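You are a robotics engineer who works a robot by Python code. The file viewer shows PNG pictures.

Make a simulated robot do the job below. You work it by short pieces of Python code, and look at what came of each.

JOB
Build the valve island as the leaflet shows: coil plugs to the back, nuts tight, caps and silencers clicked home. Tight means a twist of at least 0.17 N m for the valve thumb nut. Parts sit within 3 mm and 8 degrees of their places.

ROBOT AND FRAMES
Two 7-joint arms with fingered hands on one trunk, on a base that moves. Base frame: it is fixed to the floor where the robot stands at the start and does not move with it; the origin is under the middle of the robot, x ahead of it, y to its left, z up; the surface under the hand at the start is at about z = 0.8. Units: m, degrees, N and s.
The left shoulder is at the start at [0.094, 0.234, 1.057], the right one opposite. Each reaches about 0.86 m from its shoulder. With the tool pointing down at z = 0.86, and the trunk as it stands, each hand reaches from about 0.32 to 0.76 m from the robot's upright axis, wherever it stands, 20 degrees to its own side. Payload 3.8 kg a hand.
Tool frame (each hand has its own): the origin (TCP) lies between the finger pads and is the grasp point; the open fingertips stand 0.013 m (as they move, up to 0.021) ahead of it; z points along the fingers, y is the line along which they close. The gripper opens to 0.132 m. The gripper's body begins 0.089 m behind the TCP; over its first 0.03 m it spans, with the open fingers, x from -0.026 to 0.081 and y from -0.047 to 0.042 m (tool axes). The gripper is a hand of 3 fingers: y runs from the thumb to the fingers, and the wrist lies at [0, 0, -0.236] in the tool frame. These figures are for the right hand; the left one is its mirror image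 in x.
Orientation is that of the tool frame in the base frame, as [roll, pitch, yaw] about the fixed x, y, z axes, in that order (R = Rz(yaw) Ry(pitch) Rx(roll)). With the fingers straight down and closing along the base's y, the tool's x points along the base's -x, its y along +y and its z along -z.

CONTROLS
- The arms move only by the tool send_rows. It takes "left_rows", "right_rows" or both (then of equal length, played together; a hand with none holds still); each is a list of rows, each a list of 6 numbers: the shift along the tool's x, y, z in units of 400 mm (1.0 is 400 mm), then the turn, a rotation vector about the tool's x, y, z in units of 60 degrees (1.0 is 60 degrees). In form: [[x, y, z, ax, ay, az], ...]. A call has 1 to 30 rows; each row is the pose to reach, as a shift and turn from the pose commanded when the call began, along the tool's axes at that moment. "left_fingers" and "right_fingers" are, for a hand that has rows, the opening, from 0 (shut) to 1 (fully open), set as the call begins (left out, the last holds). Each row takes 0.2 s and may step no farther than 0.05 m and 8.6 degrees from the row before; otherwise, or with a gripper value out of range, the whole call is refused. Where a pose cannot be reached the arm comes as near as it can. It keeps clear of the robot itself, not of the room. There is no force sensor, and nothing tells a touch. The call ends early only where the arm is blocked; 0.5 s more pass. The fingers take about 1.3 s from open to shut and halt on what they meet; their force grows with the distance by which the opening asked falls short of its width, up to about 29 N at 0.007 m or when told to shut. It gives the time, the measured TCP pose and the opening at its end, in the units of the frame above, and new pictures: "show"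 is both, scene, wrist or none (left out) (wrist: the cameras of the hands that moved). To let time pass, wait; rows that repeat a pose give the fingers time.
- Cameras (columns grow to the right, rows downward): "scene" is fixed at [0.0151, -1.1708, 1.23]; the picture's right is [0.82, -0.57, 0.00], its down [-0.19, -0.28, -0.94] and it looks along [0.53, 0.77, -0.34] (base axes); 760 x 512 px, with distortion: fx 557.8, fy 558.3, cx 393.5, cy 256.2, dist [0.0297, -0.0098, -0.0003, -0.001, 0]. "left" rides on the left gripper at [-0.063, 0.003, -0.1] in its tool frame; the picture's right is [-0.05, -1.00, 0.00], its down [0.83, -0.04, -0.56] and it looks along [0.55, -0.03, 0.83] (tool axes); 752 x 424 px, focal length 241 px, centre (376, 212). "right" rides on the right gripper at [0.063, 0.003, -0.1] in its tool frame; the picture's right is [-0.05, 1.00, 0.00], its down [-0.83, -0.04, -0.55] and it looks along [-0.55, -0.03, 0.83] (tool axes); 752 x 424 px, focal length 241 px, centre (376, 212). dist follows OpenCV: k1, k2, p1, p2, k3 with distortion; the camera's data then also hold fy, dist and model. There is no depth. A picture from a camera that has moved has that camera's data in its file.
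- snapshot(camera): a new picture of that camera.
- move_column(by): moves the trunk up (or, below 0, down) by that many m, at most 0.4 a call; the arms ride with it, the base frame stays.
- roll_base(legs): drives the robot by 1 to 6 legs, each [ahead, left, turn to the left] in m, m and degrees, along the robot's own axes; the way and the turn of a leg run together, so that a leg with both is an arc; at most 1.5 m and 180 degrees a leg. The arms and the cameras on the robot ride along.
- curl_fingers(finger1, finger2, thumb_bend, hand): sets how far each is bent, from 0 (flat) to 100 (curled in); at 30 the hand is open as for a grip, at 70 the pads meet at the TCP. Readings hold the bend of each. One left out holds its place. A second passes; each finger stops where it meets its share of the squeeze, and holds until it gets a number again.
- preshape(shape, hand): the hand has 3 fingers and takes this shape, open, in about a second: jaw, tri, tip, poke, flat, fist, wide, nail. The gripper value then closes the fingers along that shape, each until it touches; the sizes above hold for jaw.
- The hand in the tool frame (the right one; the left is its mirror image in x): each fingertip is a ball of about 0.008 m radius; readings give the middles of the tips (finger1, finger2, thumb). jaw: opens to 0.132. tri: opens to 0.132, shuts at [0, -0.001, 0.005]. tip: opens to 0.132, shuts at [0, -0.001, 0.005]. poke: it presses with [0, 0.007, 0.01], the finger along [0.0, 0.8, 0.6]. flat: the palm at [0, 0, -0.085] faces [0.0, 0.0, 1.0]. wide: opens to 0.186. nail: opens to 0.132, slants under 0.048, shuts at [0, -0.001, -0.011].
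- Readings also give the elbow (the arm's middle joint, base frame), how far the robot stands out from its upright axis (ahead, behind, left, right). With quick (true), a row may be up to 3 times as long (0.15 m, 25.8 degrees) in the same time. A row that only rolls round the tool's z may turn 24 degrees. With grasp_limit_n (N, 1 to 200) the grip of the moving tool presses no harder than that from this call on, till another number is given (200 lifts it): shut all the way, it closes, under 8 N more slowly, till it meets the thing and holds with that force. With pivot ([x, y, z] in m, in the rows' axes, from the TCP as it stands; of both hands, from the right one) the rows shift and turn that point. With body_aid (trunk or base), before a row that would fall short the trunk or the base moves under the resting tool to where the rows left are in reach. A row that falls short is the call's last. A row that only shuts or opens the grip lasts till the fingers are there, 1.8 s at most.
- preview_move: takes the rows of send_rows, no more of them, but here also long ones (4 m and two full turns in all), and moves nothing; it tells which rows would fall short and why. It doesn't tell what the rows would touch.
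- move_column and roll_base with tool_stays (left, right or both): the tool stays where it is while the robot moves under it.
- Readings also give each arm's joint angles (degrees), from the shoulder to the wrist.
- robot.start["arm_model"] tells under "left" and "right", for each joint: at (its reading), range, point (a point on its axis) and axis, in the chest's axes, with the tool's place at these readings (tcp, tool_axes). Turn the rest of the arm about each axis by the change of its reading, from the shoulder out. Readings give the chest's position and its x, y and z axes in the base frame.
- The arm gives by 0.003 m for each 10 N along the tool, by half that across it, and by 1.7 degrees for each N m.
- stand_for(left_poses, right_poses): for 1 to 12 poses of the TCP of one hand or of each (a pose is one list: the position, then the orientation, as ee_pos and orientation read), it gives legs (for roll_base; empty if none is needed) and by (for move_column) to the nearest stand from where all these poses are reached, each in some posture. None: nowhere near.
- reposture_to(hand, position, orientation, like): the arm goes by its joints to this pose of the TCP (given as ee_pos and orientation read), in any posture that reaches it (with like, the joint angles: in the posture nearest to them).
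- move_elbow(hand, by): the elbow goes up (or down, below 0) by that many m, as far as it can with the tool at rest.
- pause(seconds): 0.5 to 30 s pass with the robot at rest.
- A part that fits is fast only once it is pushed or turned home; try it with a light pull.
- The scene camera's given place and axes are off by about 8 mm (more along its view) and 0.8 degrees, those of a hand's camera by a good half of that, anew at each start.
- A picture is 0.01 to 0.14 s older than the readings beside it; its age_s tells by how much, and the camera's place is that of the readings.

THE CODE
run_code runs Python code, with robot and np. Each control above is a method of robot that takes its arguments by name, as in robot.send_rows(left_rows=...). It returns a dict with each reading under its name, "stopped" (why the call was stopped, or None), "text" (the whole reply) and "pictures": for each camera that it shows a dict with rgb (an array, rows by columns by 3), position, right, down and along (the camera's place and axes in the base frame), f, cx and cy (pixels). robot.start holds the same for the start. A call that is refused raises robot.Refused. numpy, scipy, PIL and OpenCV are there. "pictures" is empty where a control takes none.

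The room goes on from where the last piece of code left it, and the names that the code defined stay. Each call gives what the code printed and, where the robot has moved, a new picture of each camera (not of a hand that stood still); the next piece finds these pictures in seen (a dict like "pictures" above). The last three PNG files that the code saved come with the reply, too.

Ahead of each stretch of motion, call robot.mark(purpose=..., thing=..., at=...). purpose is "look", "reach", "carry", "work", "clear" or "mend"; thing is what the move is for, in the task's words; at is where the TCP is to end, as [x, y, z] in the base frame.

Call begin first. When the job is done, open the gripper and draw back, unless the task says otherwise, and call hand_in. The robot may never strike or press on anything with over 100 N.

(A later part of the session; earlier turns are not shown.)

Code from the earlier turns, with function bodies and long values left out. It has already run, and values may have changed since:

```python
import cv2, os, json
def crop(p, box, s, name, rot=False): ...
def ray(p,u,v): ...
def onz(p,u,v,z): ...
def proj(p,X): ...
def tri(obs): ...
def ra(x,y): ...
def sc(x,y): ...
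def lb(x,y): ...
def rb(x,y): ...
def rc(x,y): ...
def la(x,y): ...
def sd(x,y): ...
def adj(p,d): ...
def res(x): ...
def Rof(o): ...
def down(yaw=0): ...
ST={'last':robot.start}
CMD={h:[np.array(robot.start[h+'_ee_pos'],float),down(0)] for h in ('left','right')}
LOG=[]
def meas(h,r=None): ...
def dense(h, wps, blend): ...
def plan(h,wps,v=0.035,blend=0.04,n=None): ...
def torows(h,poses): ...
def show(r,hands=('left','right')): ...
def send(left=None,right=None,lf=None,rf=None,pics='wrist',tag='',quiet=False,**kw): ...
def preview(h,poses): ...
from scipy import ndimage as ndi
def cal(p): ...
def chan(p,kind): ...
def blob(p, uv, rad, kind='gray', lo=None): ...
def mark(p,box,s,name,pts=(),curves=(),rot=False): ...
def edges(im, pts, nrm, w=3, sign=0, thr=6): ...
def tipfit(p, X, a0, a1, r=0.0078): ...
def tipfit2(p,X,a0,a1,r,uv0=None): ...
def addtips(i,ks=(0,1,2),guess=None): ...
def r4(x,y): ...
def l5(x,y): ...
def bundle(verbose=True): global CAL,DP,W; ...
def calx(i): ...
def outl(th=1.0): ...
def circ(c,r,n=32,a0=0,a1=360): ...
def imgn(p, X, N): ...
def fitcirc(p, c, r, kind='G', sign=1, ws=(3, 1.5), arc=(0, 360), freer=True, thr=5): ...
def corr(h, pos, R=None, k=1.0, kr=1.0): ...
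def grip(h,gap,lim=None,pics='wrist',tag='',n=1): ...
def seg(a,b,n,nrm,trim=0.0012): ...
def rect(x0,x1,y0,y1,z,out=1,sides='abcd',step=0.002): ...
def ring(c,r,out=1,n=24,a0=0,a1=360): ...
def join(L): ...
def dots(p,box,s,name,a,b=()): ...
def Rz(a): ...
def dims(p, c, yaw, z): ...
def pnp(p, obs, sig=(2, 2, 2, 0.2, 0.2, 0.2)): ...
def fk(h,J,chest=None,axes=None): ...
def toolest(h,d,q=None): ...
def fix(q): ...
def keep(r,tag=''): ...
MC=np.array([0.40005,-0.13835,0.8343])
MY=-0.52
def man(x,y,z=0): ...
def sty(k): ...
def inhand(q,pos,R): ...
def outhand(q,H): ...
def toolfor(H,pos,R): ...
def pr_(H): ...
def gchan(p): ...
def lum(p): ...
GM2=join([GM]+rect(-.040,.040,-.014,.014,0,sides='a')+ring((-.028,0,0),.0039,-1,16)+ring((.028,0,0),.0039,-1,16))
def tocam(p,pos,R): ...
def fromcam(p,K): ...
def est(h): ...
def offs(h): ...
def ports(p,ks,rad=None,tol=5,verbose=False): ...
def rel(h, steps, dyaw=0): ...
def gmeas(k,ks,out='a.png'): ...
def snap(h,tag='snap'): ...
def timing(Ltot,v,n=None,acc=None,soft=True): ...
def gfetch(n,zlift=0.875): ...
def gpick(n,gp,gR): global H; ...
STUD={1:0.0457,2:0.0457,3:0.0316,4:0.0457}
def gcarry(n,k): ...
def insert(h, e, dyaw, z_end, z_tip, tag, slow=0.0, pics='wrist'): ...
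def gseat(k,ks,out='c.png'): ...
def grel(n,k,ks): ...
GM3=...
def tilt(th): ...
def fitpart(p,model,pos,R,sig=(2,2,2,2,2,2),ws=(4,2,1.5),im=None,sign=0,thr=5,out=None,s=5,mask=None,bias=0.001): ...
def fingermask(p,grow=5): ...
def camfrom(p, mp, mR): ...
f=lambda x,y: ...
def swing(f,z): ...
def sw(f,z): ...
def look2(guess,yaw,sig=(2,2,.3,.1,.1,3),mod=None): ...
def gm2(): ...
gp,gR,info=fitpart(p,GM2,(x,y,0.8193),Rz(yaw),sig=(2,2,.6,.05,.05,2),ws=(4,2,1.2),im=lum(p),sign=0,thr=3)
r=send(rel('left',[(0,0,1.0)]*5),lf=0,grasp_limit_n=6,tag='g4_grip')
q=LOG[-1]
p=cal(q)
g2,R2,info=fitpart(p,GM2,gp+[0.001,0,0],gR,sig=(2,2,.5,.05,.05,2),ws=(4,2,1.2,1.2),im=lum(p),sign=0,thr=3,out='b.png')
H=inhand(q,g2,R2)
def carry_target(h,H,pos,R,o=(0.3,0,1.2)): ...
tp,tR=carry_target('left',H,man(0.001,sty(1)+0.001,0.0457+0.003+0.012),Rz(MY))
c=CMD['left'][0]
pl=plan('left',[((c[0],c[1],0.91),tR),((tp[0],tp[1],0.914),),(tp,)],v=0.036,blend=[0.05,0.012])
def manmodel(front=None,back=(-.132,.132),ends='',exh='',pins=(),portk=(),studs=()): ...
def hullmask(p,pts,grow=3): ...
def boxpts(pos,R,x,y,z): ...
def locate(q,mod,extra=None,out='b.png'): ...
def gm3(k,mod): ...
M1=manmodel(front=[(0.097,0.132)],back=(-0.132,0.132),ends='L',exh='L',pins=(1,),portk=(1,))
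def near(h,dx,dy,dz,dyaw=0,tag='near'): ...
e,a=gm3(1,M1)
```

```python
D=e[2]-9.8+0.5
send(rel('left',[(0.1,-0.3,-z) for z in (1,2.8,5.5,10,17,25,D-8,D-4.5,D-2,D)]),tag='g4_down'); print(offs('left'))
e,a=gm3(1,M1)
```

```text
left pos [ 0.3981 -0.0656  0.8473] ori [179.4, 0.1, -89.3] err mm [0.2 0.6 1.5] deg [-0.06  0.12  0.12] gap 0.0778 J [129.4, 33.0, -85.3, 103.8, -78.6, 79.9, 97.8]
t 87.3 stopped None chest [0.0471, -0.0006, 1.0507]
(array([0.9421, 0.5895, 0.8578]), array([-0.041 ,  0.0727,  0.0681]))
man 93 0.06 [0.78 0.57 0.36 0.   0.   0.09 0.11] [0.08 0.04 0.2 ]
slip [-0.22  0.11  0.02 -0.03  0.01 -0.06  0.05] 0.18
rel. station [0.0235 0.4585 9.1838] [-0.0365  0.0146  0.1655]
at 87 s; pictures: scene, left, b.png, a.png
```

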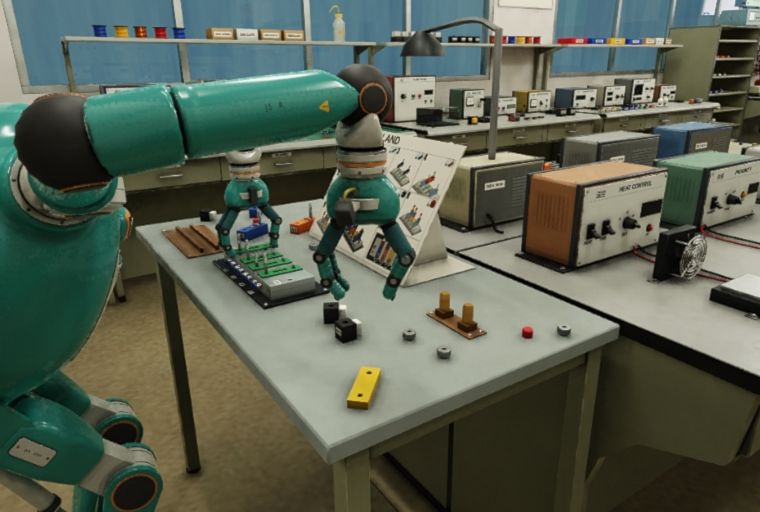

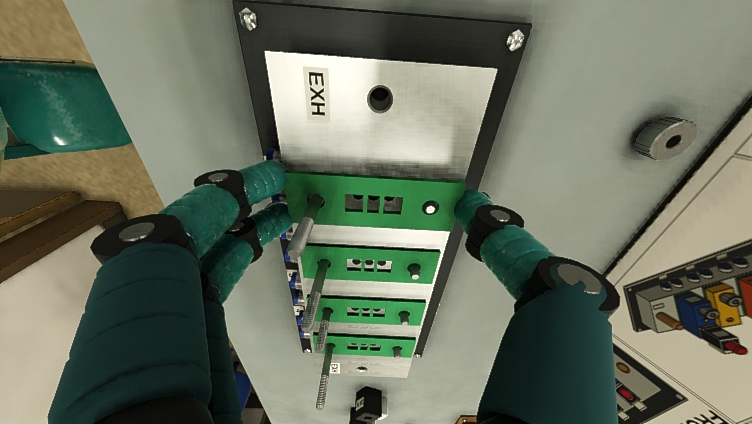

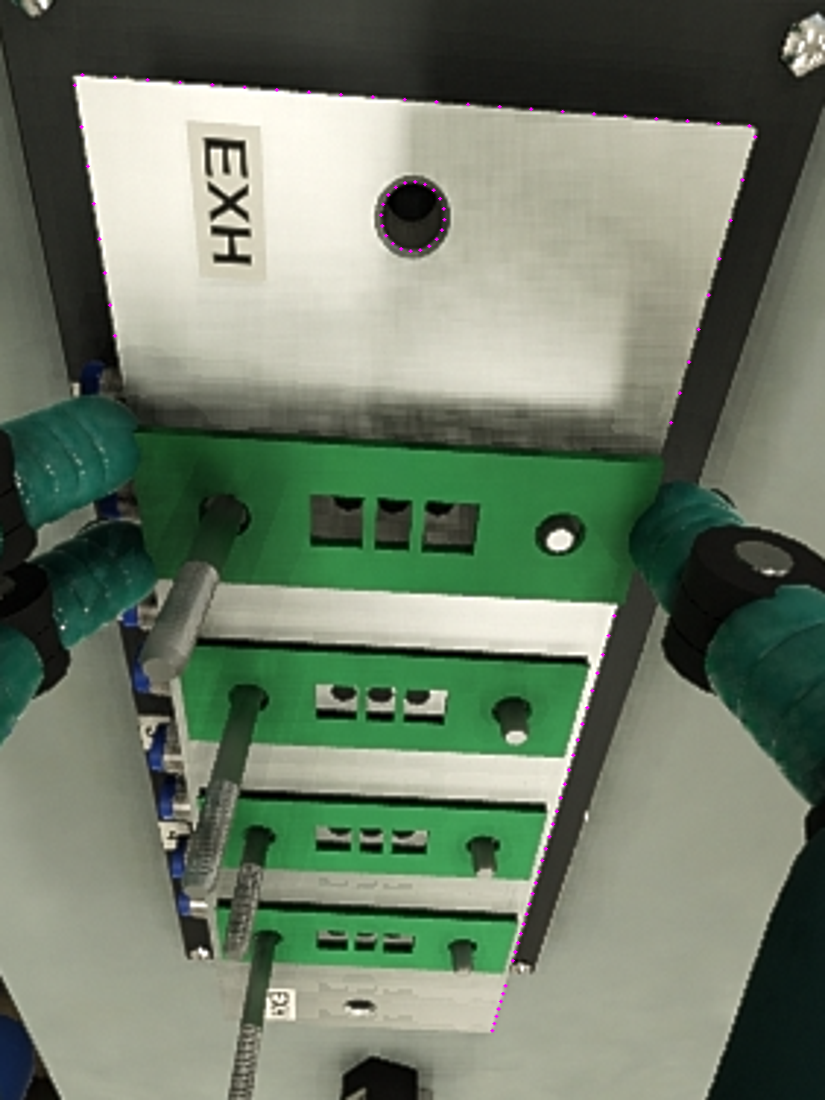

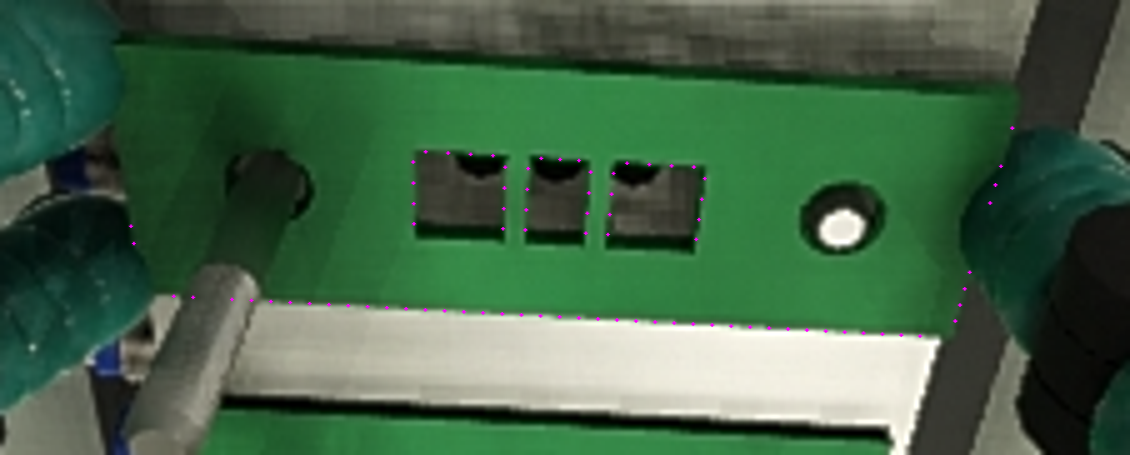

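```python
robot.mark(purpose='clear',thing='gasket 4',at=[float(v) for v in CMD['left'][0]])
grip('left',0.104,tag='g4_rel')
q=LOG[-1]; p,pp=locate(q,M1,out=None)
gp,gR,info=fitpart(pp,GM3,man(0,sty(1),0.003),Rz(MY),sig=(1,1,1,.3,.3,1),ws=(2,1.2),im=lum(p),sign=0,thr=3); print(Rz(-MY).apply(gp-man(0,sty(1)))*1000,info['med'])
def byt(t): return [q for q in LOG if q['tag']==t and q['cam']=='left'][-1]
crop(byt('g2_pre'),(470,130,752,310),5,'a.png')
crop(LOG[7],(520,20,752,220),5,'b.png')
crop(LOG[2],(230,0,530,190),4.5,'c.png')
```

```text
left pos [ 0.3981 -0.0657  0.8476] ori [179.5, 0.1, -89.3] err mm [0.2 0.5 1.8] deg [-0.06  0.02  0.12] gap 0.1019 J [129.4, 33.0, -85.2, 103.8, -78.6, 79.9, 97.8]
t 88.7 stopped None chest [0.0471, -0.0006, 1.0507]
man 148 0.17 [ 0.64  0.33  0.03 -0.   -0.03  0.07  0.17] [0.07 0.04 0.14]
[-0.0932  0.2672  2.9984] 0.19
at 89 s; pictures: scene, left, a.png, b.png, c.png
```

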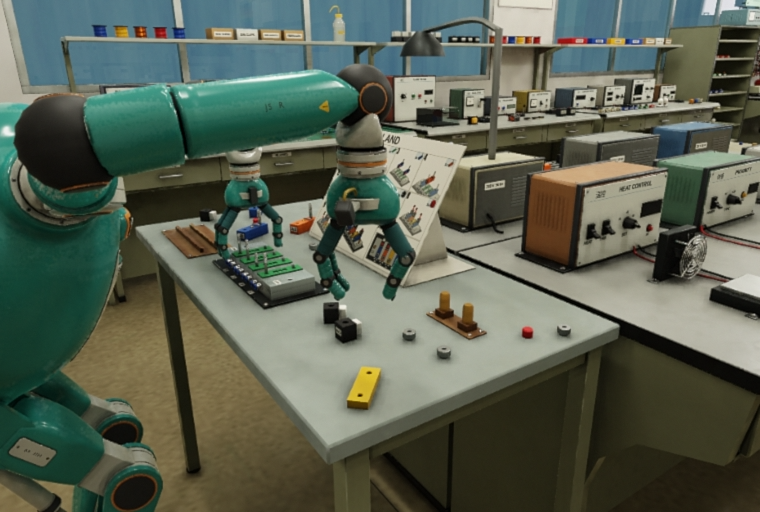

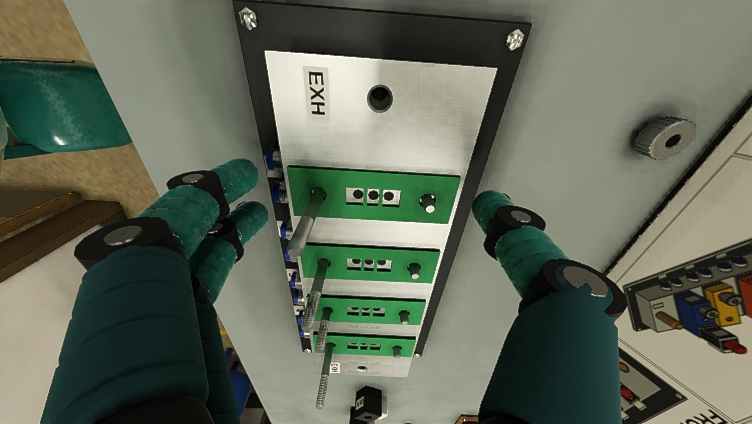

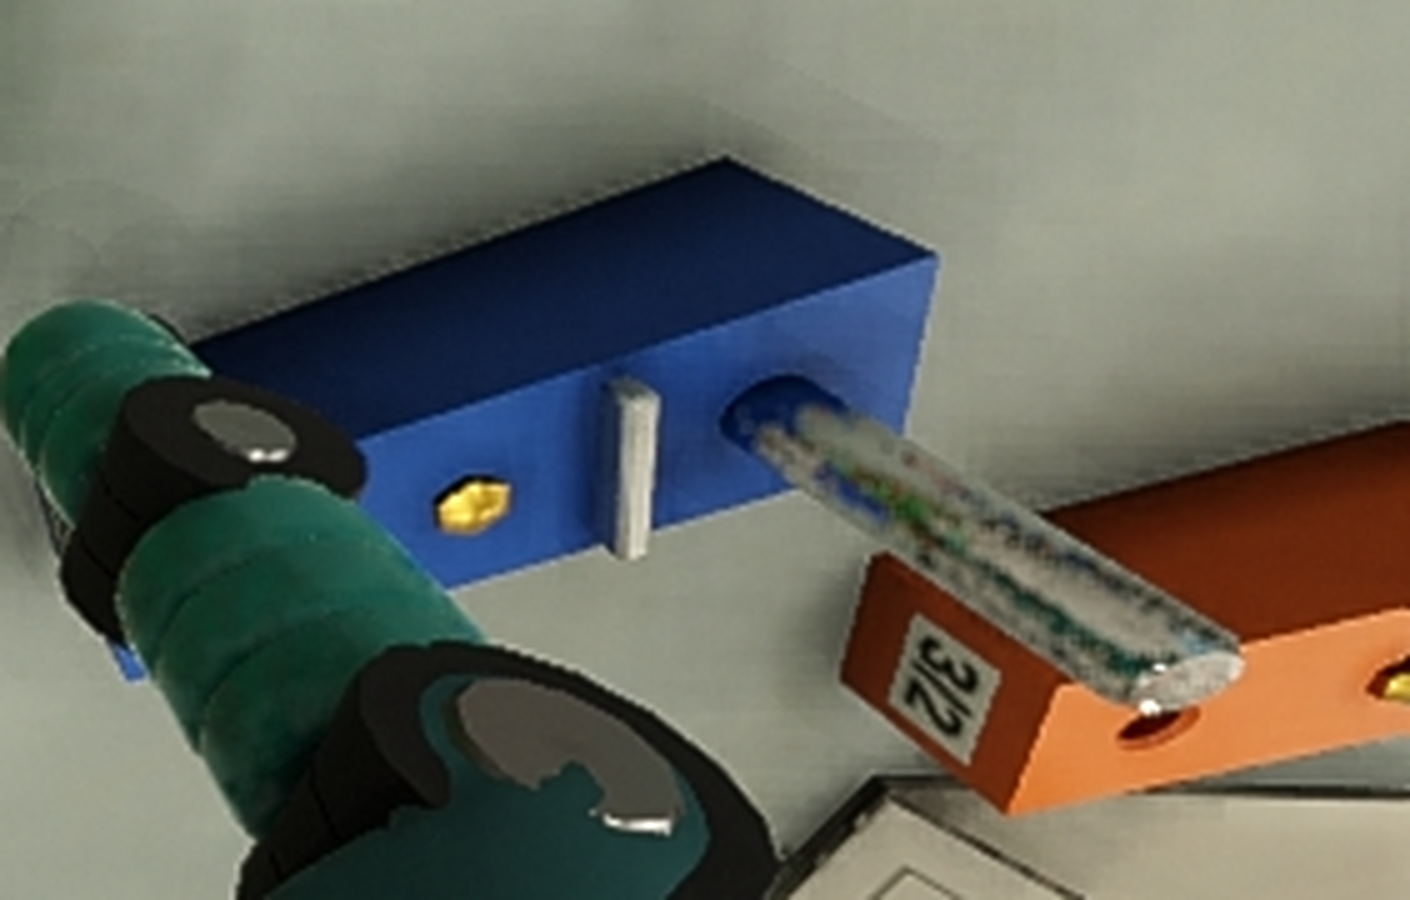

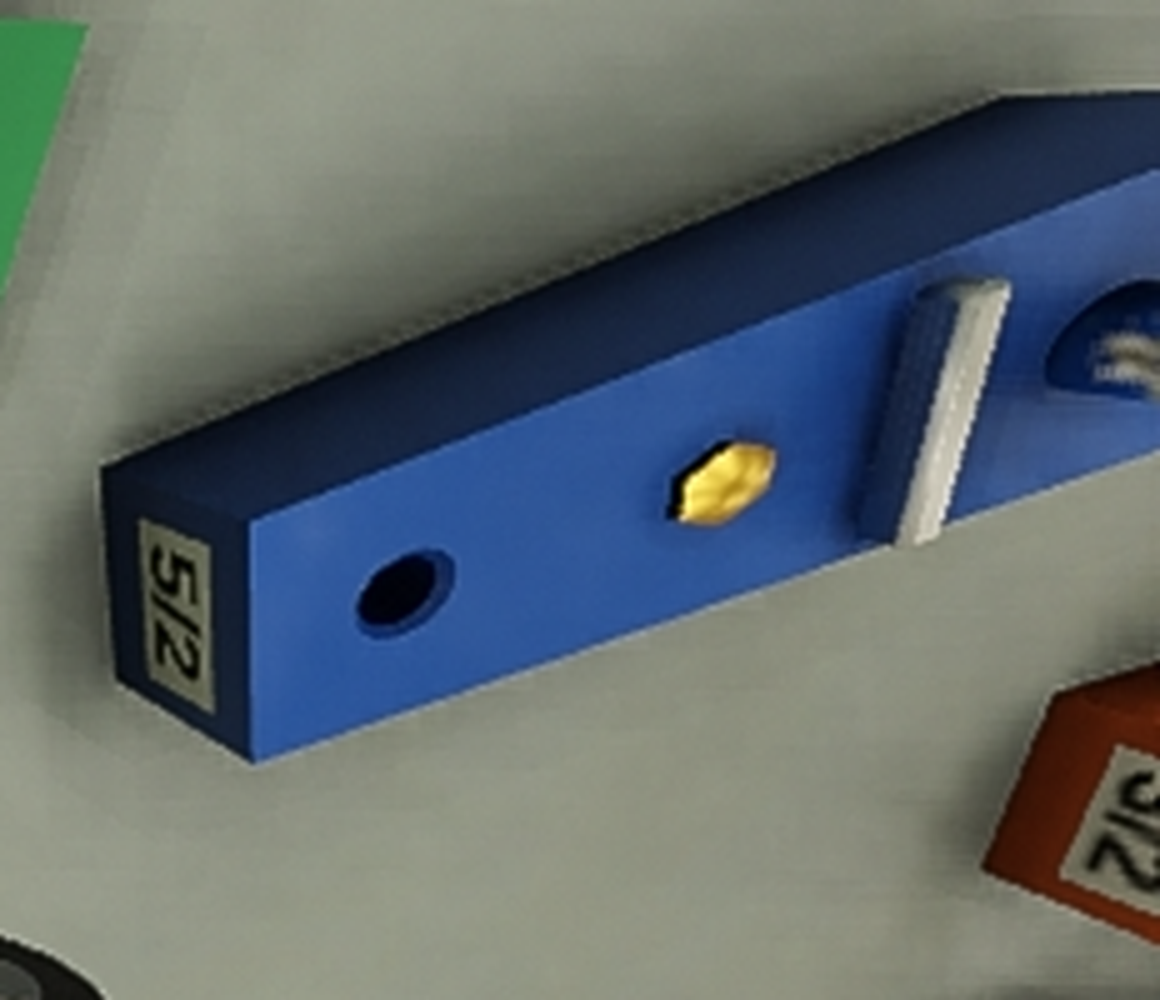

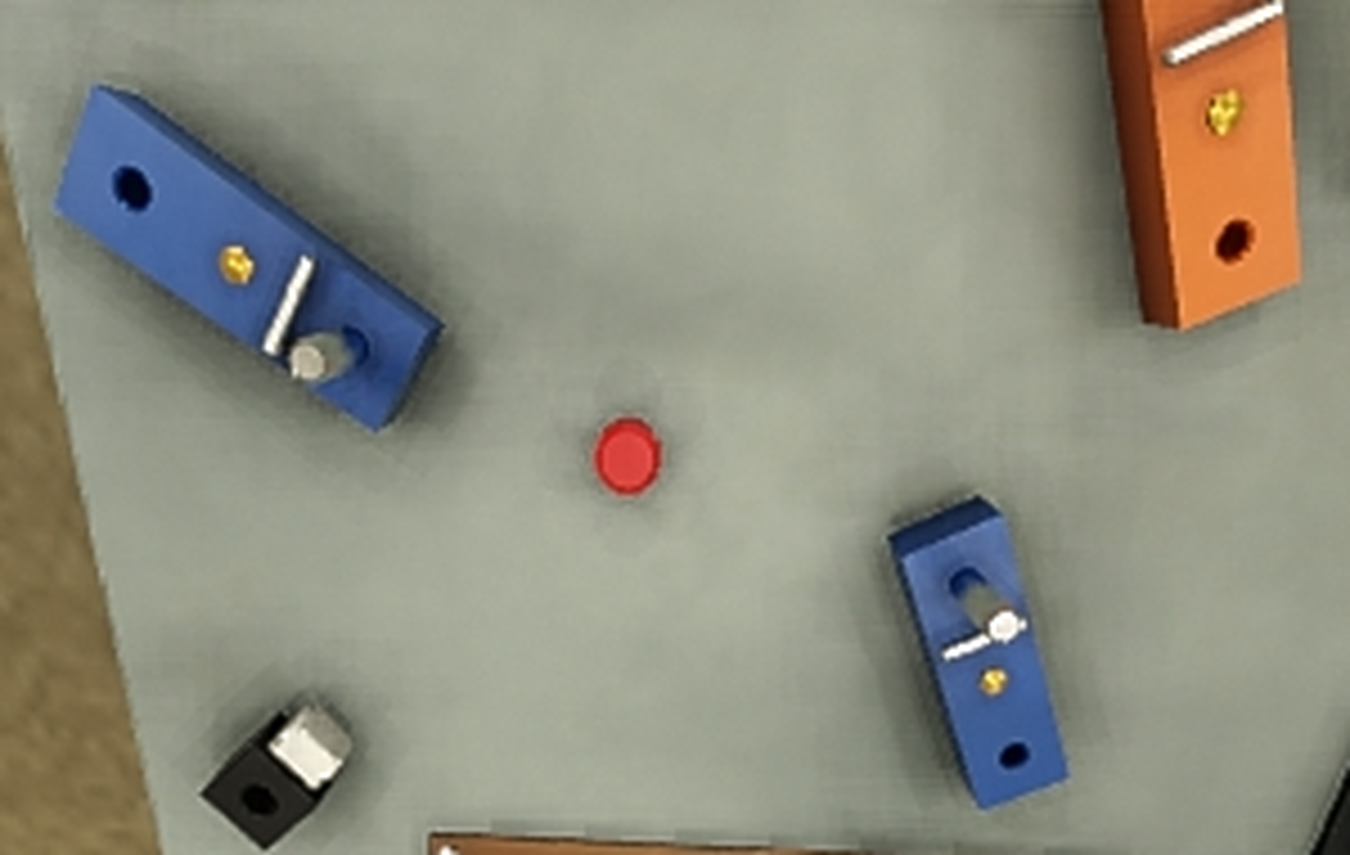

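```python
pa,pb,pc=cal(byt('g2_pre')),calx(7),calx(2)
A=lambda x,y:(pa,470+x/5-.5,130+y/5-.5); B=lambda x,y:(pb,520+x/5-.5,20+y/5-.5); C=lambda x,y:(pc,230+x/4.5-.5,y/4.5-.5)
T={}
for n,o in dict(FLtop=[B(250,521),C(981,809)],FRtop=[B(254,764),C(1068,777)],BLtop=[A(936,256),C(903,556)],hole=[B(406,593),C(1014,755)],tube=[A(1190,680),C(1004,626)],BLbot=[A(727,157),B(1004,97),C(889,538)],btn=[A(474,505),B(727,483),C(993,681)],bar=[A(641,396),B(996,289),C(946,656)],bar2=[A(636,553),B(926,541)],oFLbot=[A(873,555),B(1055,692),C(1143,322)],oFRtop=[A(1008,814),C(1301,281)],ohole=[A(1157,724),C(1234,241)]).items():
    T[n],e_=tri(o); print(n,T[n],e_)
zt=T['FLtop'][2]
ax=T['BLtop']-T['FLtop']; print(np.linalg.norm(ax),np.linalg.norm(T['FLtop']-T['FRtop']),np.degrees(np.arctan2(ax[1],ax[0])))
yaw=np.degrees(np.arctan2(ax[1],ax[0])); cen=(T['BLtop']+T['FRtop'])/2
for n in T: print(n,Rz(-yaw).apply(T[n]-cen)*1000)
print(cen)
for n,xy in dict(a=(97,86),b=(56,207),c=(377,431),d=(442,326),h=(132,189)).items(): print('B2',n,onz(*C(*xy),zt))
for n,xy in dict(FL=(1180,331),FR=(1301,281),btn=(1224,112)).items(): print('O',n,onz(*C(*xy),zt))
```

```text
FLtop [0.4374 0.138  0.8259] [array([-0. ,  0.2]), array([-0.1, -0. ])]
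FRtop [0.4496 0.1134 0.8264] [array([ 0.1, -0.5]), array([0.2, 0. ])]
BLtop [0.5124 0.1757 0.8266] [array([-0.2,  0.4]), array([-0.2, -0. ])]
hole [0.456  0.1319 0.8264] [array([-0. ,  0.1]), array([-0., -0.])]
tube [0.5062 0.1573 0.8669] [array([-0.4,  0.6]), array([-0.2, -0.1])]
BLbot [0.5117 0.1756 0.8015] [array([-1.2,  1.3]), array([0.7, 0. ]), array([-0.6, -0.1])]
btn [0.4792 0.1438 0.8279] [array([-0.5,  0.4]), array([ 0.5, -0.4]), array([-0.1, -0.1])]
bar [0.487  0.1604 0.8311] [array([-0.4,  1.5]), array([-0.3, -0.3]), array([-0.5, -0.2])]
bar2 [0.4988 0.1397 0.8303] [array([0.1, 0. ]), array([-0.1, -0. ])]
oFLbot [0.5692 0.1165 0.8011] [array([-0.7,  0.3]), array([ 0.6, -0.1]), array([-0.2, -0.1])]
oFRtop [0.5804 0.0915 0.8274] [array([-0.4,  0.7]), array([-0.5, -0.2])]
ohole [0.5875 0.11   0.8271] [array([-0.3,  0.5]), array([-0.3, -0.1])]
0.08393591209662538 0.027446143732195904 26.709713074437104
FLtop [-41.8761  13.7201  -0.6409]
FRtop [-42.0566 -13.7201  -0.0942]
BLtop [42.0566 13.7201  0.0942]
hole [-28.0097  -0.0758  -0.1397]
tube [28.2156  0.0522 40.3726]
BLbot [ 41.3681  13.9159 -25.0718]
btn [-1.8921  0.1494  1.3586]
bar [12.4864 11.3988  4.6021]
bar2 [ 13.7195 -12.3496   3.7714]
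oFLbot [ 66.1624 -64.746  -25.396 ]
oFRtop [ 64.9844 -92.082    0.8734]
ohole [ 79.6089 -78.7912   0.5473]
[0.481  0.1446 0.8265]
B2 a [0.6042 0.372  0.8259]
B2 b [0.5813 0.3869 0.8259]
B2 c [0.5369 0.3165 0.8259]
B2 d [0.5612 0.2982 0.8259]
B2 h [0.5856 0.3683 0.8259]
O FL [0.5685 0.1161 0.8259]
O FR [0.5802 0.0901 0.8259]
O btn [0.6112 0.1195 0.8259]
at 89 s; pictures: none, as the robot has not moved
```

```python
VH=0.0255; VZ=0.8265
VM=join(rect(-.038,.038,-.014,.014,0,sides='ab')+[seg((-.036,.014,-VH),(.036,.014,-VH),30,(0,0,-1))]+ring((-.028,0,0),.0042,-1,20)+ring((.028,0,.0403),.0036,1,16)+rect(-.042,.042,-.013,.013,0,sides='cd'))
def vfit(q,pos,R,sig=(2,2,.7,.1,.1,2),out='a.png',ws=(4,2,1.2),p=None):
    p=p or cal(q)
    vp,vR,info=fitpart(p,VM,pos,R,sig=sig,ws=ws,thr=3,out=out,mask=fingermask(p,2),bias=0.2); print('valve',vp,vR.as_euler('xyz',degrees=True),info['n'],info['med'],info['dx'])
    return vp,vR
def vfetch(name,c_,yaw,via):
    g=np.array([c_[0],c_[1],VZ-0.003]); g[:2]-=0.0015*np.array([np.cos(np.radians(yaw)),np.sin(np.radians(yaw))])
    robot.mark(purpose='reach',thing=name,at=[float(v) for v in g])
    pl=plan('left',via+[((g[0],g[1],0.90),down(90+yaw)),(g+[0,0,0.008],)],v=0.04,blend=0.035)
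    send(pl,lf=0.104,tag='v_pre'); print(len(pl),offs('left'))
    q=LOG[-1]; vp,vR=vfit(q,(c_[0],c_[1],VZ),Rz(yaw)); print(pr_(inhand(q,vp,vR)))
    return vp,vR
c=CMD['left'][0]
vp,vR=vfetch('blue valve 1',(0.481,0.1446),26.7,[((c[0],c[1]+0.02,0.905),)])
```

```text
left pos [0.4791 0.1457 0.8326] ori [-180.0, 0.1, -63.6] err mm [-0.6  1.8  1.1] deg [ 0.09  0.04 -0.3 ] gap 0.1019 J [121.7, 66.4, -88.7, 112.0, -81.1, 78.6, 97.3]
t 91.6 stopped None chest [0.0465, -0.0003, 1.0492]
13 (array([-0.4467,  1.3712,  0.5317]), array([ 0.0224,  0.062 , -0.235 ]))
valve [0.4802 0.1451 0.8264] [ 0.011  -0.0192 26.6195] 165 0.19 [-0.8   0.47 -0.13  0.02 -0.01 -0.08 -0.1 ]
(array([ 0.54, -1.21,  5.57]), array([179.98,   0.07, -90.14]))
at 92 s; pictures: scene, left, a.png
```

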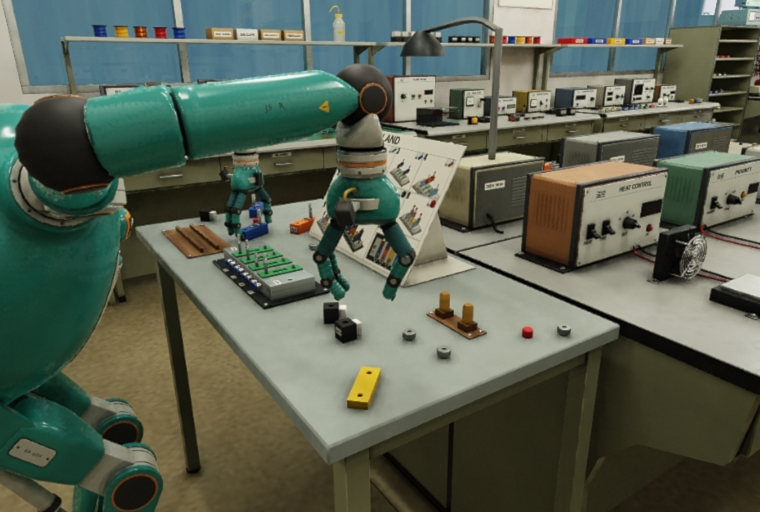

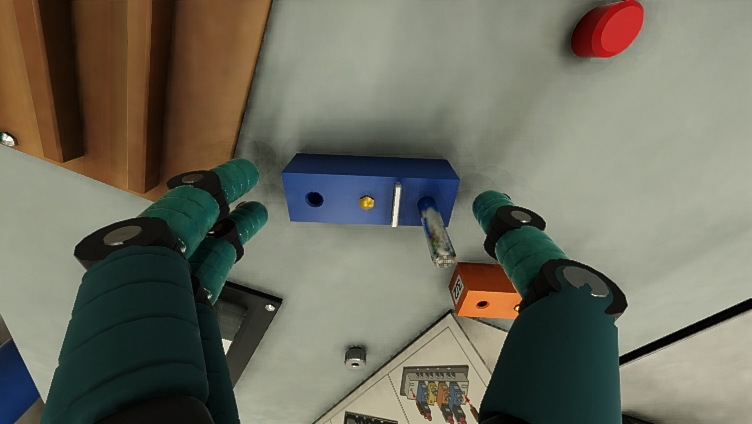

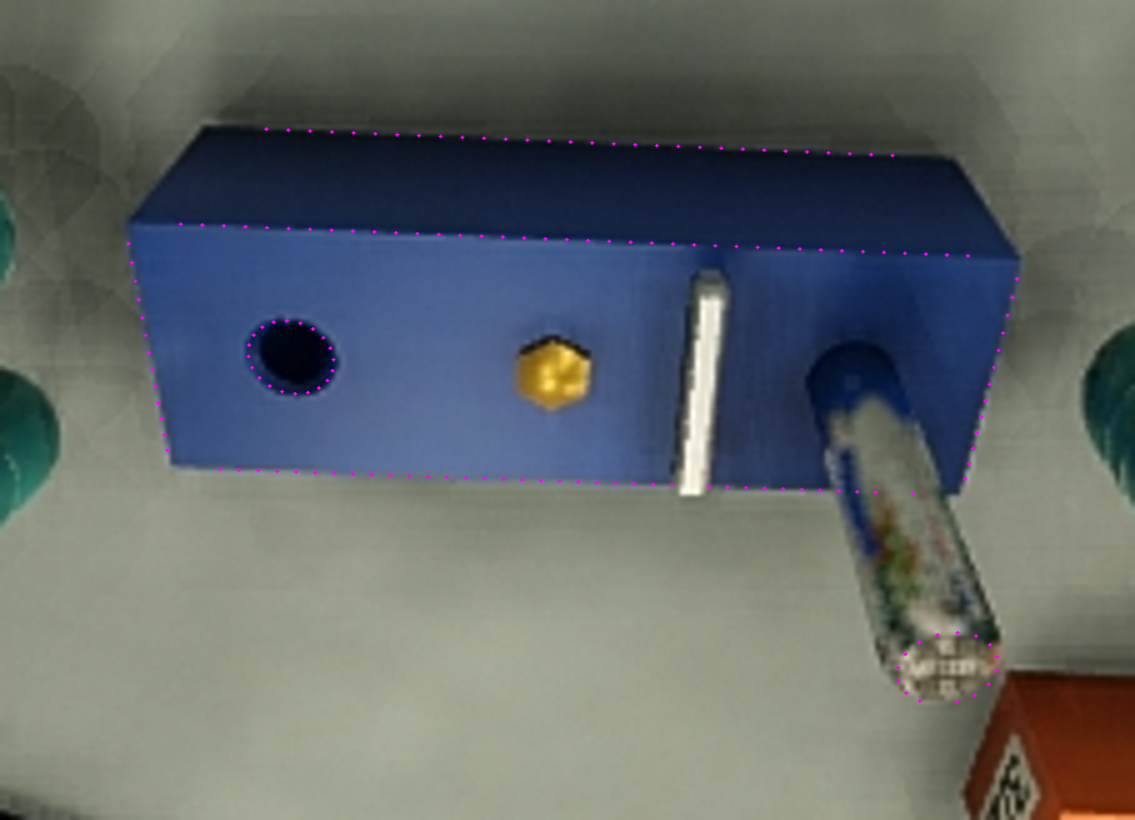

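```python
VM=join(rect(-.038,.038,-.014,.014,0,sides='b')+[seg((-.040,-.014,0),(.008,-.014,0),26,(0,-1,0)),seg((-.036,.014,-VH),(.036,.014,-VH),30,(0,0,-1))]+ring((-.028,0,0),.0042,-1,24)+rect(-.042,.042,-.013,.013,0,sides='cd')
   +[seg((-.042,.014,-VH),(-.042,.014,-0.014),6,(-1,0,0)),seg((.042,.014,-VH),(.042,.014,-0.006),10,(1,0,0))])
def vpick(vp,vR):
    global H
    q=LOG[-1]; Hh=inhand(q,vp,vR); d=q['tool'][1].apply(Hh[0]-[0,-0.0018,-0.0035])
    send(plan('left',[(CMD['left'][0]+d,)],v=0.01),pics=None,quiet=True)
    r=grip('left',0,18,tag='v_grip'); print(r['left_fingertips'])
    q=LOG[-1]; v2,R2=vfit(q,vp,vR,sig=(2,2,.7,.5,.3,2),out='c.png'); H=inhand(q,v2,R2); print('in hand',pr_(H))
    return r['left_finger_gap']>0.07
def vcarry(name,k,ztr=0.928):
    tp,tR=carry_target('left',H,man(0.001,sty(k)+0.001,0.0457+VH+0.011),Rz(MY))
    robot.mark(purpose='carry',thing=f'{name} to station {k}',at=[float(tp[0]),float(tp[1]),0.86])
    c=CMD['left'][0]
    pl=plan('left',[((c[0],c[1],ztr-0.01),),((tp[0],tp[1]+0.07,ztr),tR),((tp[0],tp[1],ztr+0.002),),(tp,)],v=0.038,blend=[0.04,0.03,0.012])
    send(pl,tag='v_over'); print(len(pl),offs('left'),ST['last']['left_fingertips'])
def vm(k,mod,sig=(1,.7,.3,1,.5,1)):
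    q=LOG[-1]; g0,R0=outhand(q,H); p=cal(q)
    ex=hullmask(p,boxpts(g0,R0,(-.042,.042),(-.014,.014),(0,-VH)))|hullmask(p,boxpts(g0,R0,(.023,.033),(-.005,.005),(0,.041)))
    p,pp=locate(q,mod,ex)
    gp,gR=vfit(q,g0,R0,sig=sig,ws=(3,2,1.2))
    g1,R1=fromcam(pp,tocam(p,gp,gR)); a=(Rz(-MY)*R1).as_euler('xyz',degrees=True)
    e=Rz(-MY).apply(g1+R1.apply([-.028,0,-VH])-man(-.028,sty(k)))*1000; e2=Rz(-MY).apply(g1+R1.apply([.028,0,-VH])-man(.028,sty(k)))*1000
    print('bottom of front hole rel. stud foot',e,'rear',e2,'angles',a); return e,a
def gaskets(ks,z=0.003):
    L=[]
    for k in ks:
        y=sty(k); L+=[seg((-.04,y-.014,z),(.04,y-.014,z),20,(0,-1,0))]
    return L
def pinrings(ks): return sum([ring((.028,sty(k),0.010),0.002,1,12) for k in ks],[])
def portrings(ks): return sum([ring((dx,sty(k),0.0005),0.0027,-1,10) for k in ks for dx in (-.008,0,.008)],[])
M4=join([manmodel(back=(-0.132,0.06),ends='R',exh='R')]+pinrings((3,4))+portrings((3,))+ring((-.028,sty(3),STUD[3]),0.002,1,12))
if vpick(vp,vR):
    vcarry('blue valve 1',4); e,a=vm(4,M4)
```

```text
left pos [0.479  0.1427 0.8242] ori [-180.0, 0.1, -63.6] err mm [-0.4 -0.5  1.8] deg [ 0.09  0.04 -0.3 ] gap 0.0793 J [120.9, 65.9, -89.0, 112.0, -82.0, 77.9, 97.6]
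t 94.2 stopped None chest [0.0465, -0.0003, 1.0492]
[[-0.0118, 0.0456, 0.0048], [0.0123, 0.0459, 0.0055], [0.0, -0.0508, 0.0043]]
valve [0.4808 0.145  0.8265] [ 0.0986  0.3666 26.4628] 144 0.21 [ 0.64 -0.09  0.16 -0.09  0.38 -0.16 -0.17]
in hand (array([-0.63, -2.51, -3.11]), array([-179.94,   -0.31,  -90.05]))
left pos [ 0.397  -0.2102  0.9131] ori [-179.5, -0.1, -90.6] err mm [-0.6 -0.2  0.9] deg [-0.04 -0.18 -0.03] gap 0.0767 J [140.4, 8.9, -80.6, 69.5, -71.5, 87.6, 89.6]
t 98.1 stopped None chest [0.0476, -0.0001, 1.0483]
17 (array([ 0.0909, -0.4897,  1.0439]), array([-0.0535, -0.1956,  0.0189])) [[-0.0121, 0.0445, 0.0041], [0.0127, 0.0453, 0.0052], [-0.0001, -0.0496, 0.004]]
man 80 0.1 [0.74 0.48 1.44 0.   0.   0.02 0.09] [0.06 0.06 0.29]
valve [ 0.4001 -0.2106  0.9154] [ 0.14    0.3212 -0.6341] 138 0.15 [ 0.01 -0.61 -0.89  0.15  0.45 -0.11  0.1 ]
bottom of front hole rel. stud foot [-0.2396 -0.6317 54.2723] rear [-0.2406 -0.7641 53.9588] angles [ 0.1375  0.3207 -0.1354]
at 98 s; pictures: scene, left, c.png, b.png, a.png
```

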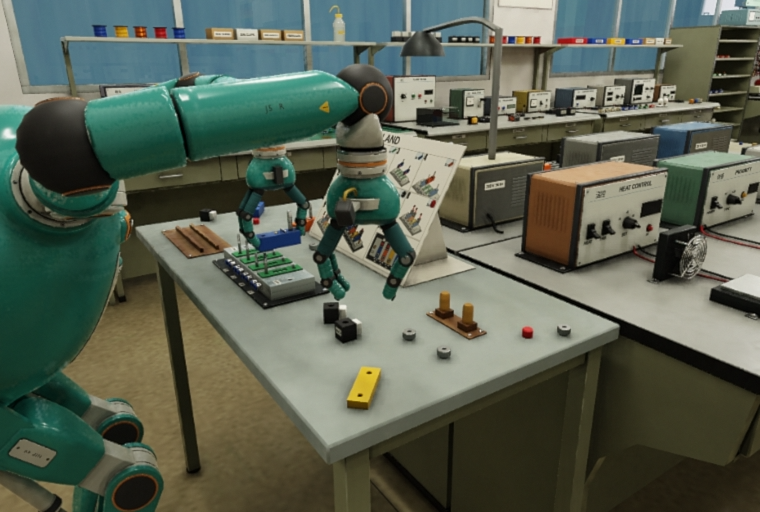

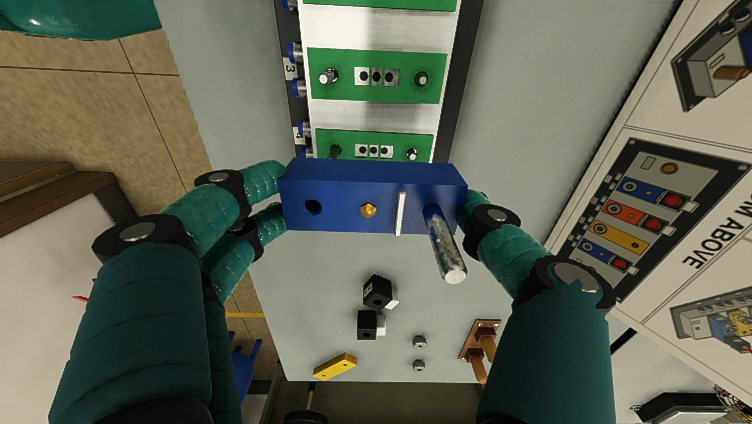

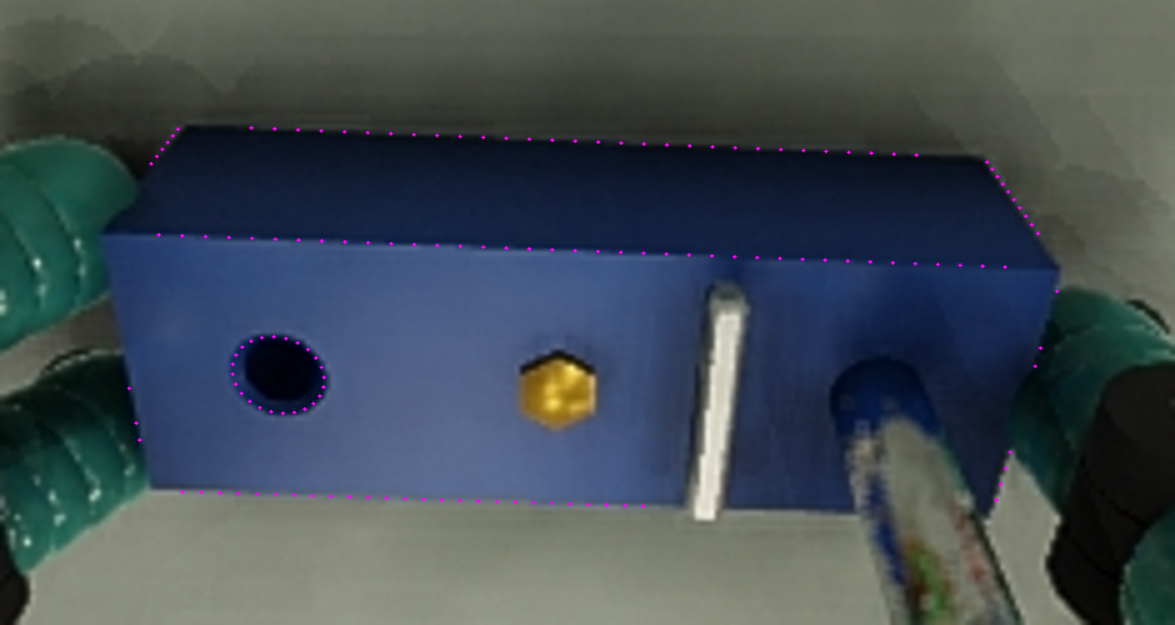

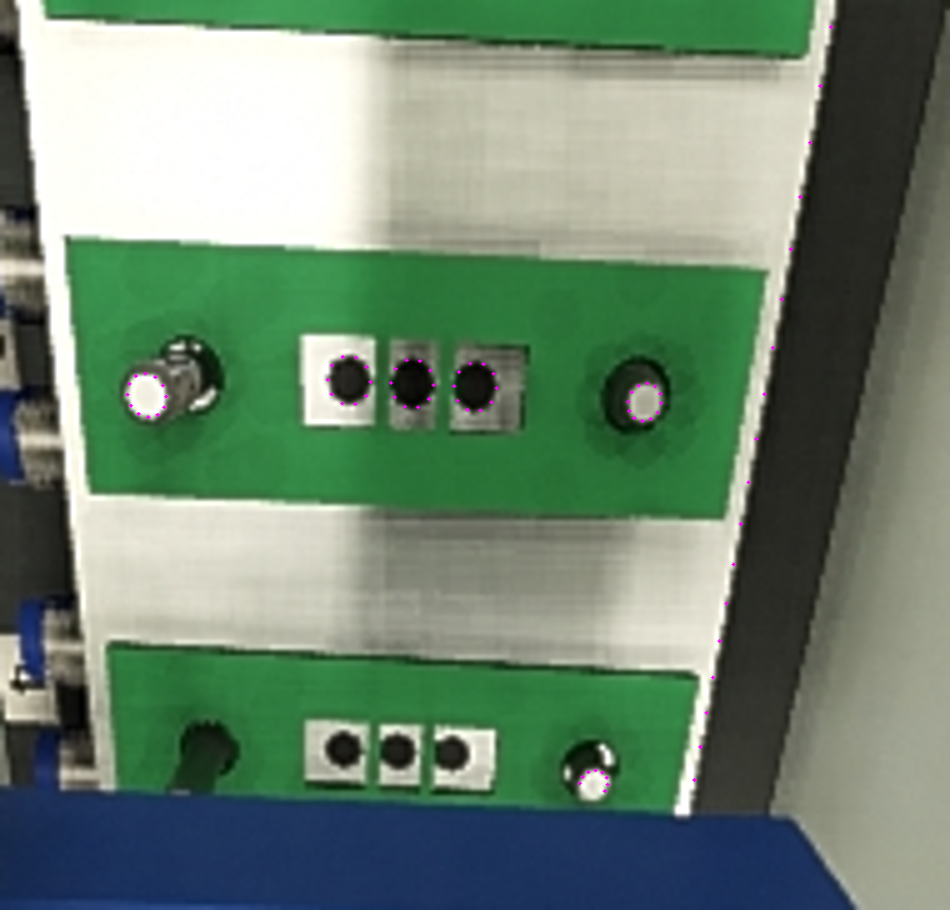

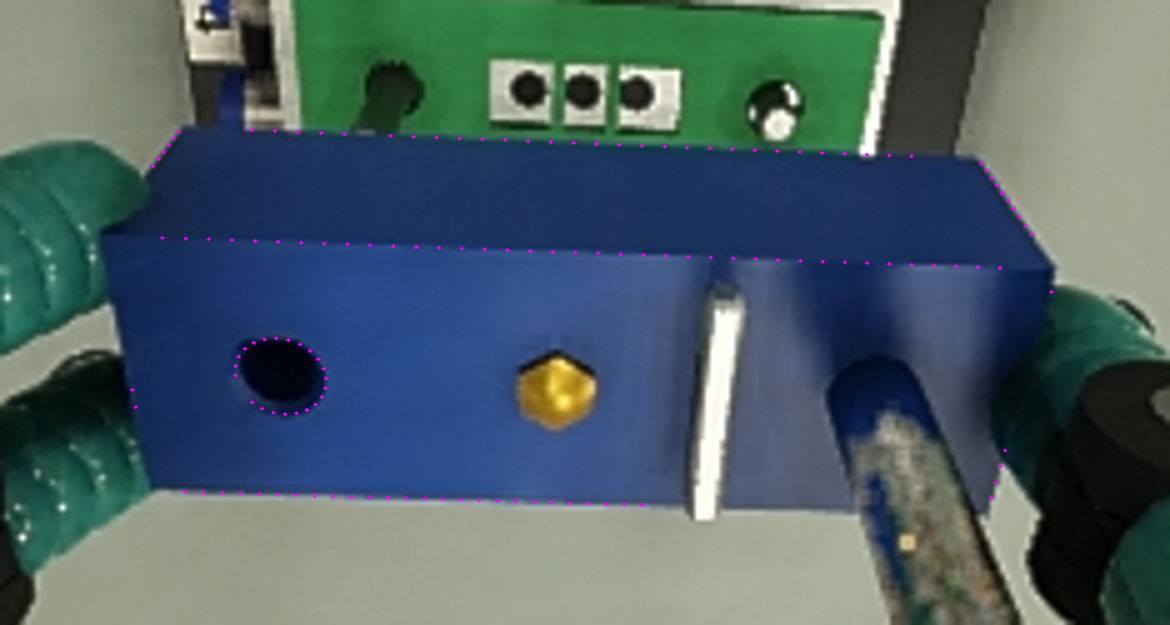

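```python
D=e[2]-45.7+4.5
send(rel('left',[(0.2,0.4,-z) for z in (2,5,D-5.5,D-3.5,D-1.6,D)],0.1),tag='v_on'); print(offs('left'))
e,a=vm(4,M4)
```

```text
left pos [ 0.3981 -0.2099  0.9002] ori [-179.5, -0.1, -90.5] err mm [ 0.3 -0.3  1.1] deg [-0.04 -0.18 -0.03] gap 0.0767 J [139.4, 8.9, -81.4, 70.4, -72.2, 86.5, 90.0]
t 99.6 stopped None chest [0.0475, -0.0, 1.0483]
(array([ 0.5549, -0.0884,  1.6976]), array([-0.0379, -0.1885, -0.0361]))
man 71 0.12 [ 1.14  0.77  0.84  0.01 -0.    0.    0.07] [0.06 0.06 0.27]
valve [ 0.4003 -0.2094  0.903 ] [ 0.1284  0.3287 -0.6751] 139 0.15 [ 0.02 -0.52 -0.74  0.16  0.57 -0.16  0.05]
bottom of front hole rel. stud foot [-0.4107  0.268  42.529 ] rear [-0.4119  0.1121 42.2032] angles [ 0.1215  0.3333 -0.1595]
at 100 s; pictures: scene, left, b.png, a.png
```

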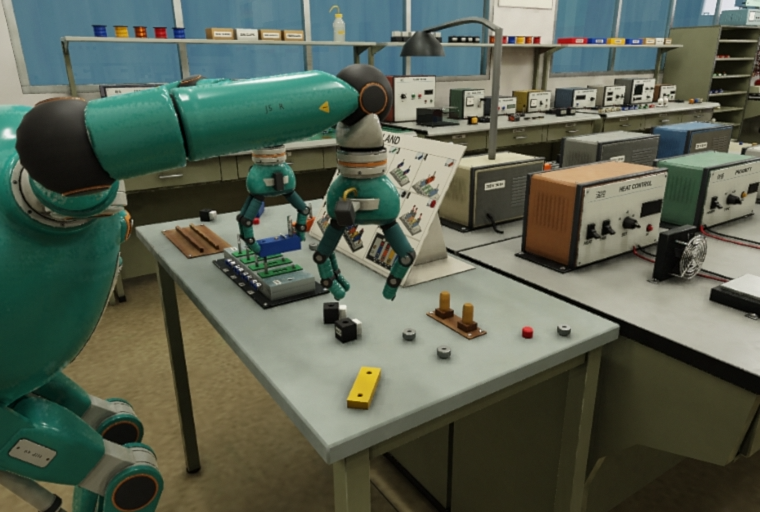

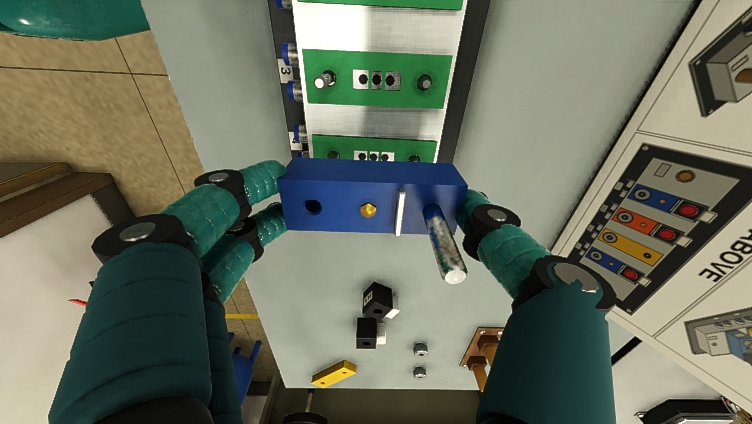

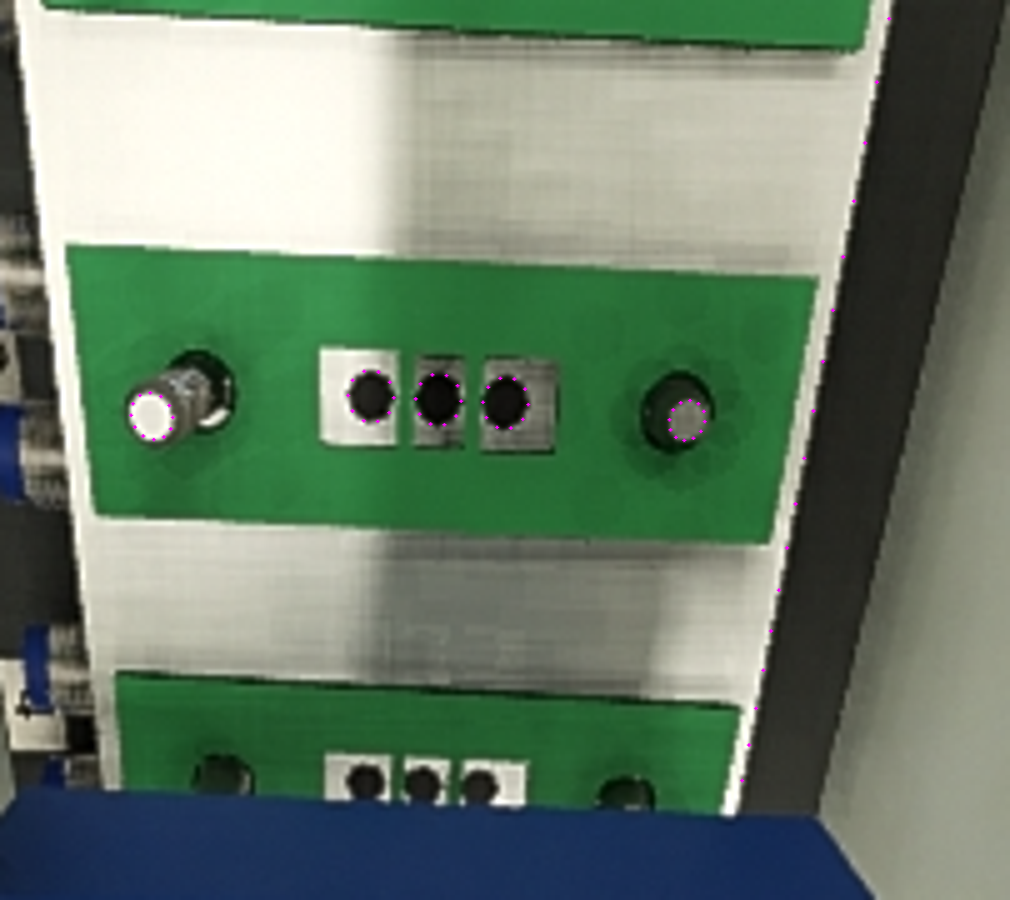

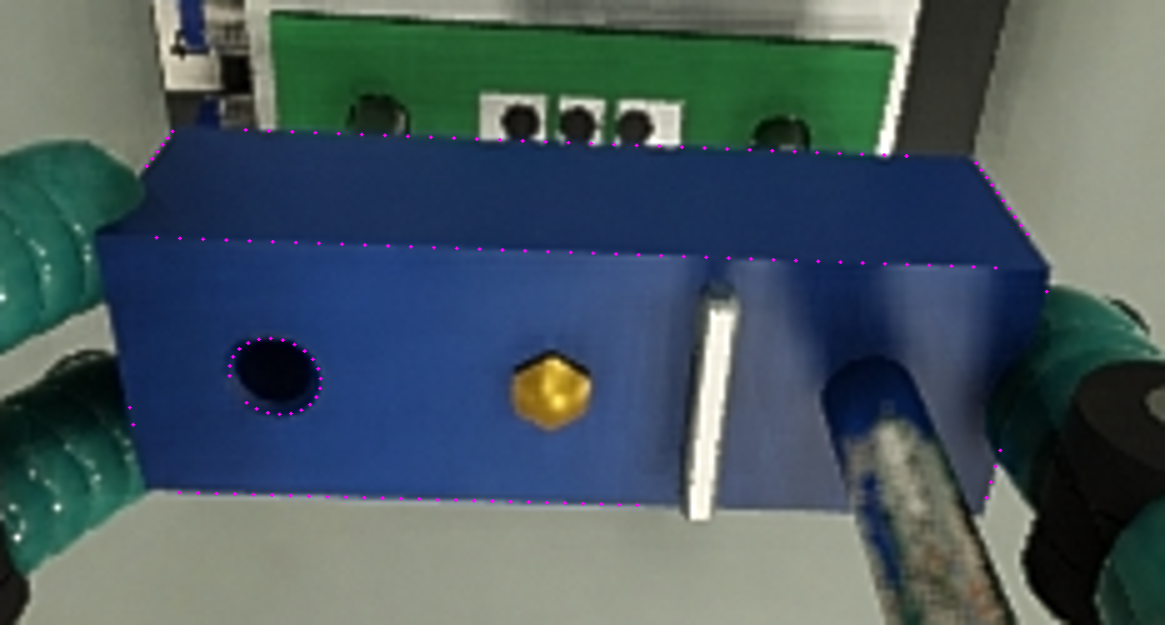

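```python
def slide(h,D,dx=0,dy=0,tag='down'):
    zs=[2.5,7,14,22]; zs=[z for z in zs if z<D-12]+[D-10,D-6.5,D-3.5,D-1.3,D]
    r=send(**{h:rel(h,[(dx,dy,-z) for z in zs])},tag=tag); print(offs(h)); return r
slide('left',e[2]-3+0.8,0.2,-0.1,'v_down')
e,a=vm(4,M4)
```

```text
left pos [ 0.3987 -0.2097  0.8606] ori [-179.6, -0.1, -90.5] err mm [ 0.7 -0.   1.8] deg [-0.04 -0.08 -0.03] gap 0.0766 J [136.0, 7.9, -83.9, 71.6, -74.8, 83.1, 90.9]
t 101.7 stopped None chest [0.0474, -0.0, 1.0484]
(array([1.0712, 0.0095, 2.2497]), array([-0.0493, -0.0925, -0.0017]))
man 107 0.17 [ 0.91  0.22  0.66  0.06 -0.02  0.07  0.01] [0.05 0.05 0.17]
valve [ 0.4016 -0.2101  0.8633] [ 1.8803  2.1226 -1.6311] 136 0.19 [ 0.47 -0.59 -0.66  2.    2.18 -1.19  0.43]
bottom of front hole rel. stud foot [0.2726 1.4332 4.0355] rear [0.2215 0.2797 1.9417] angles [ 1.8205  2.1428 -1.1811]
at 102 s; pictures: scene, left, b.png, a.png
```

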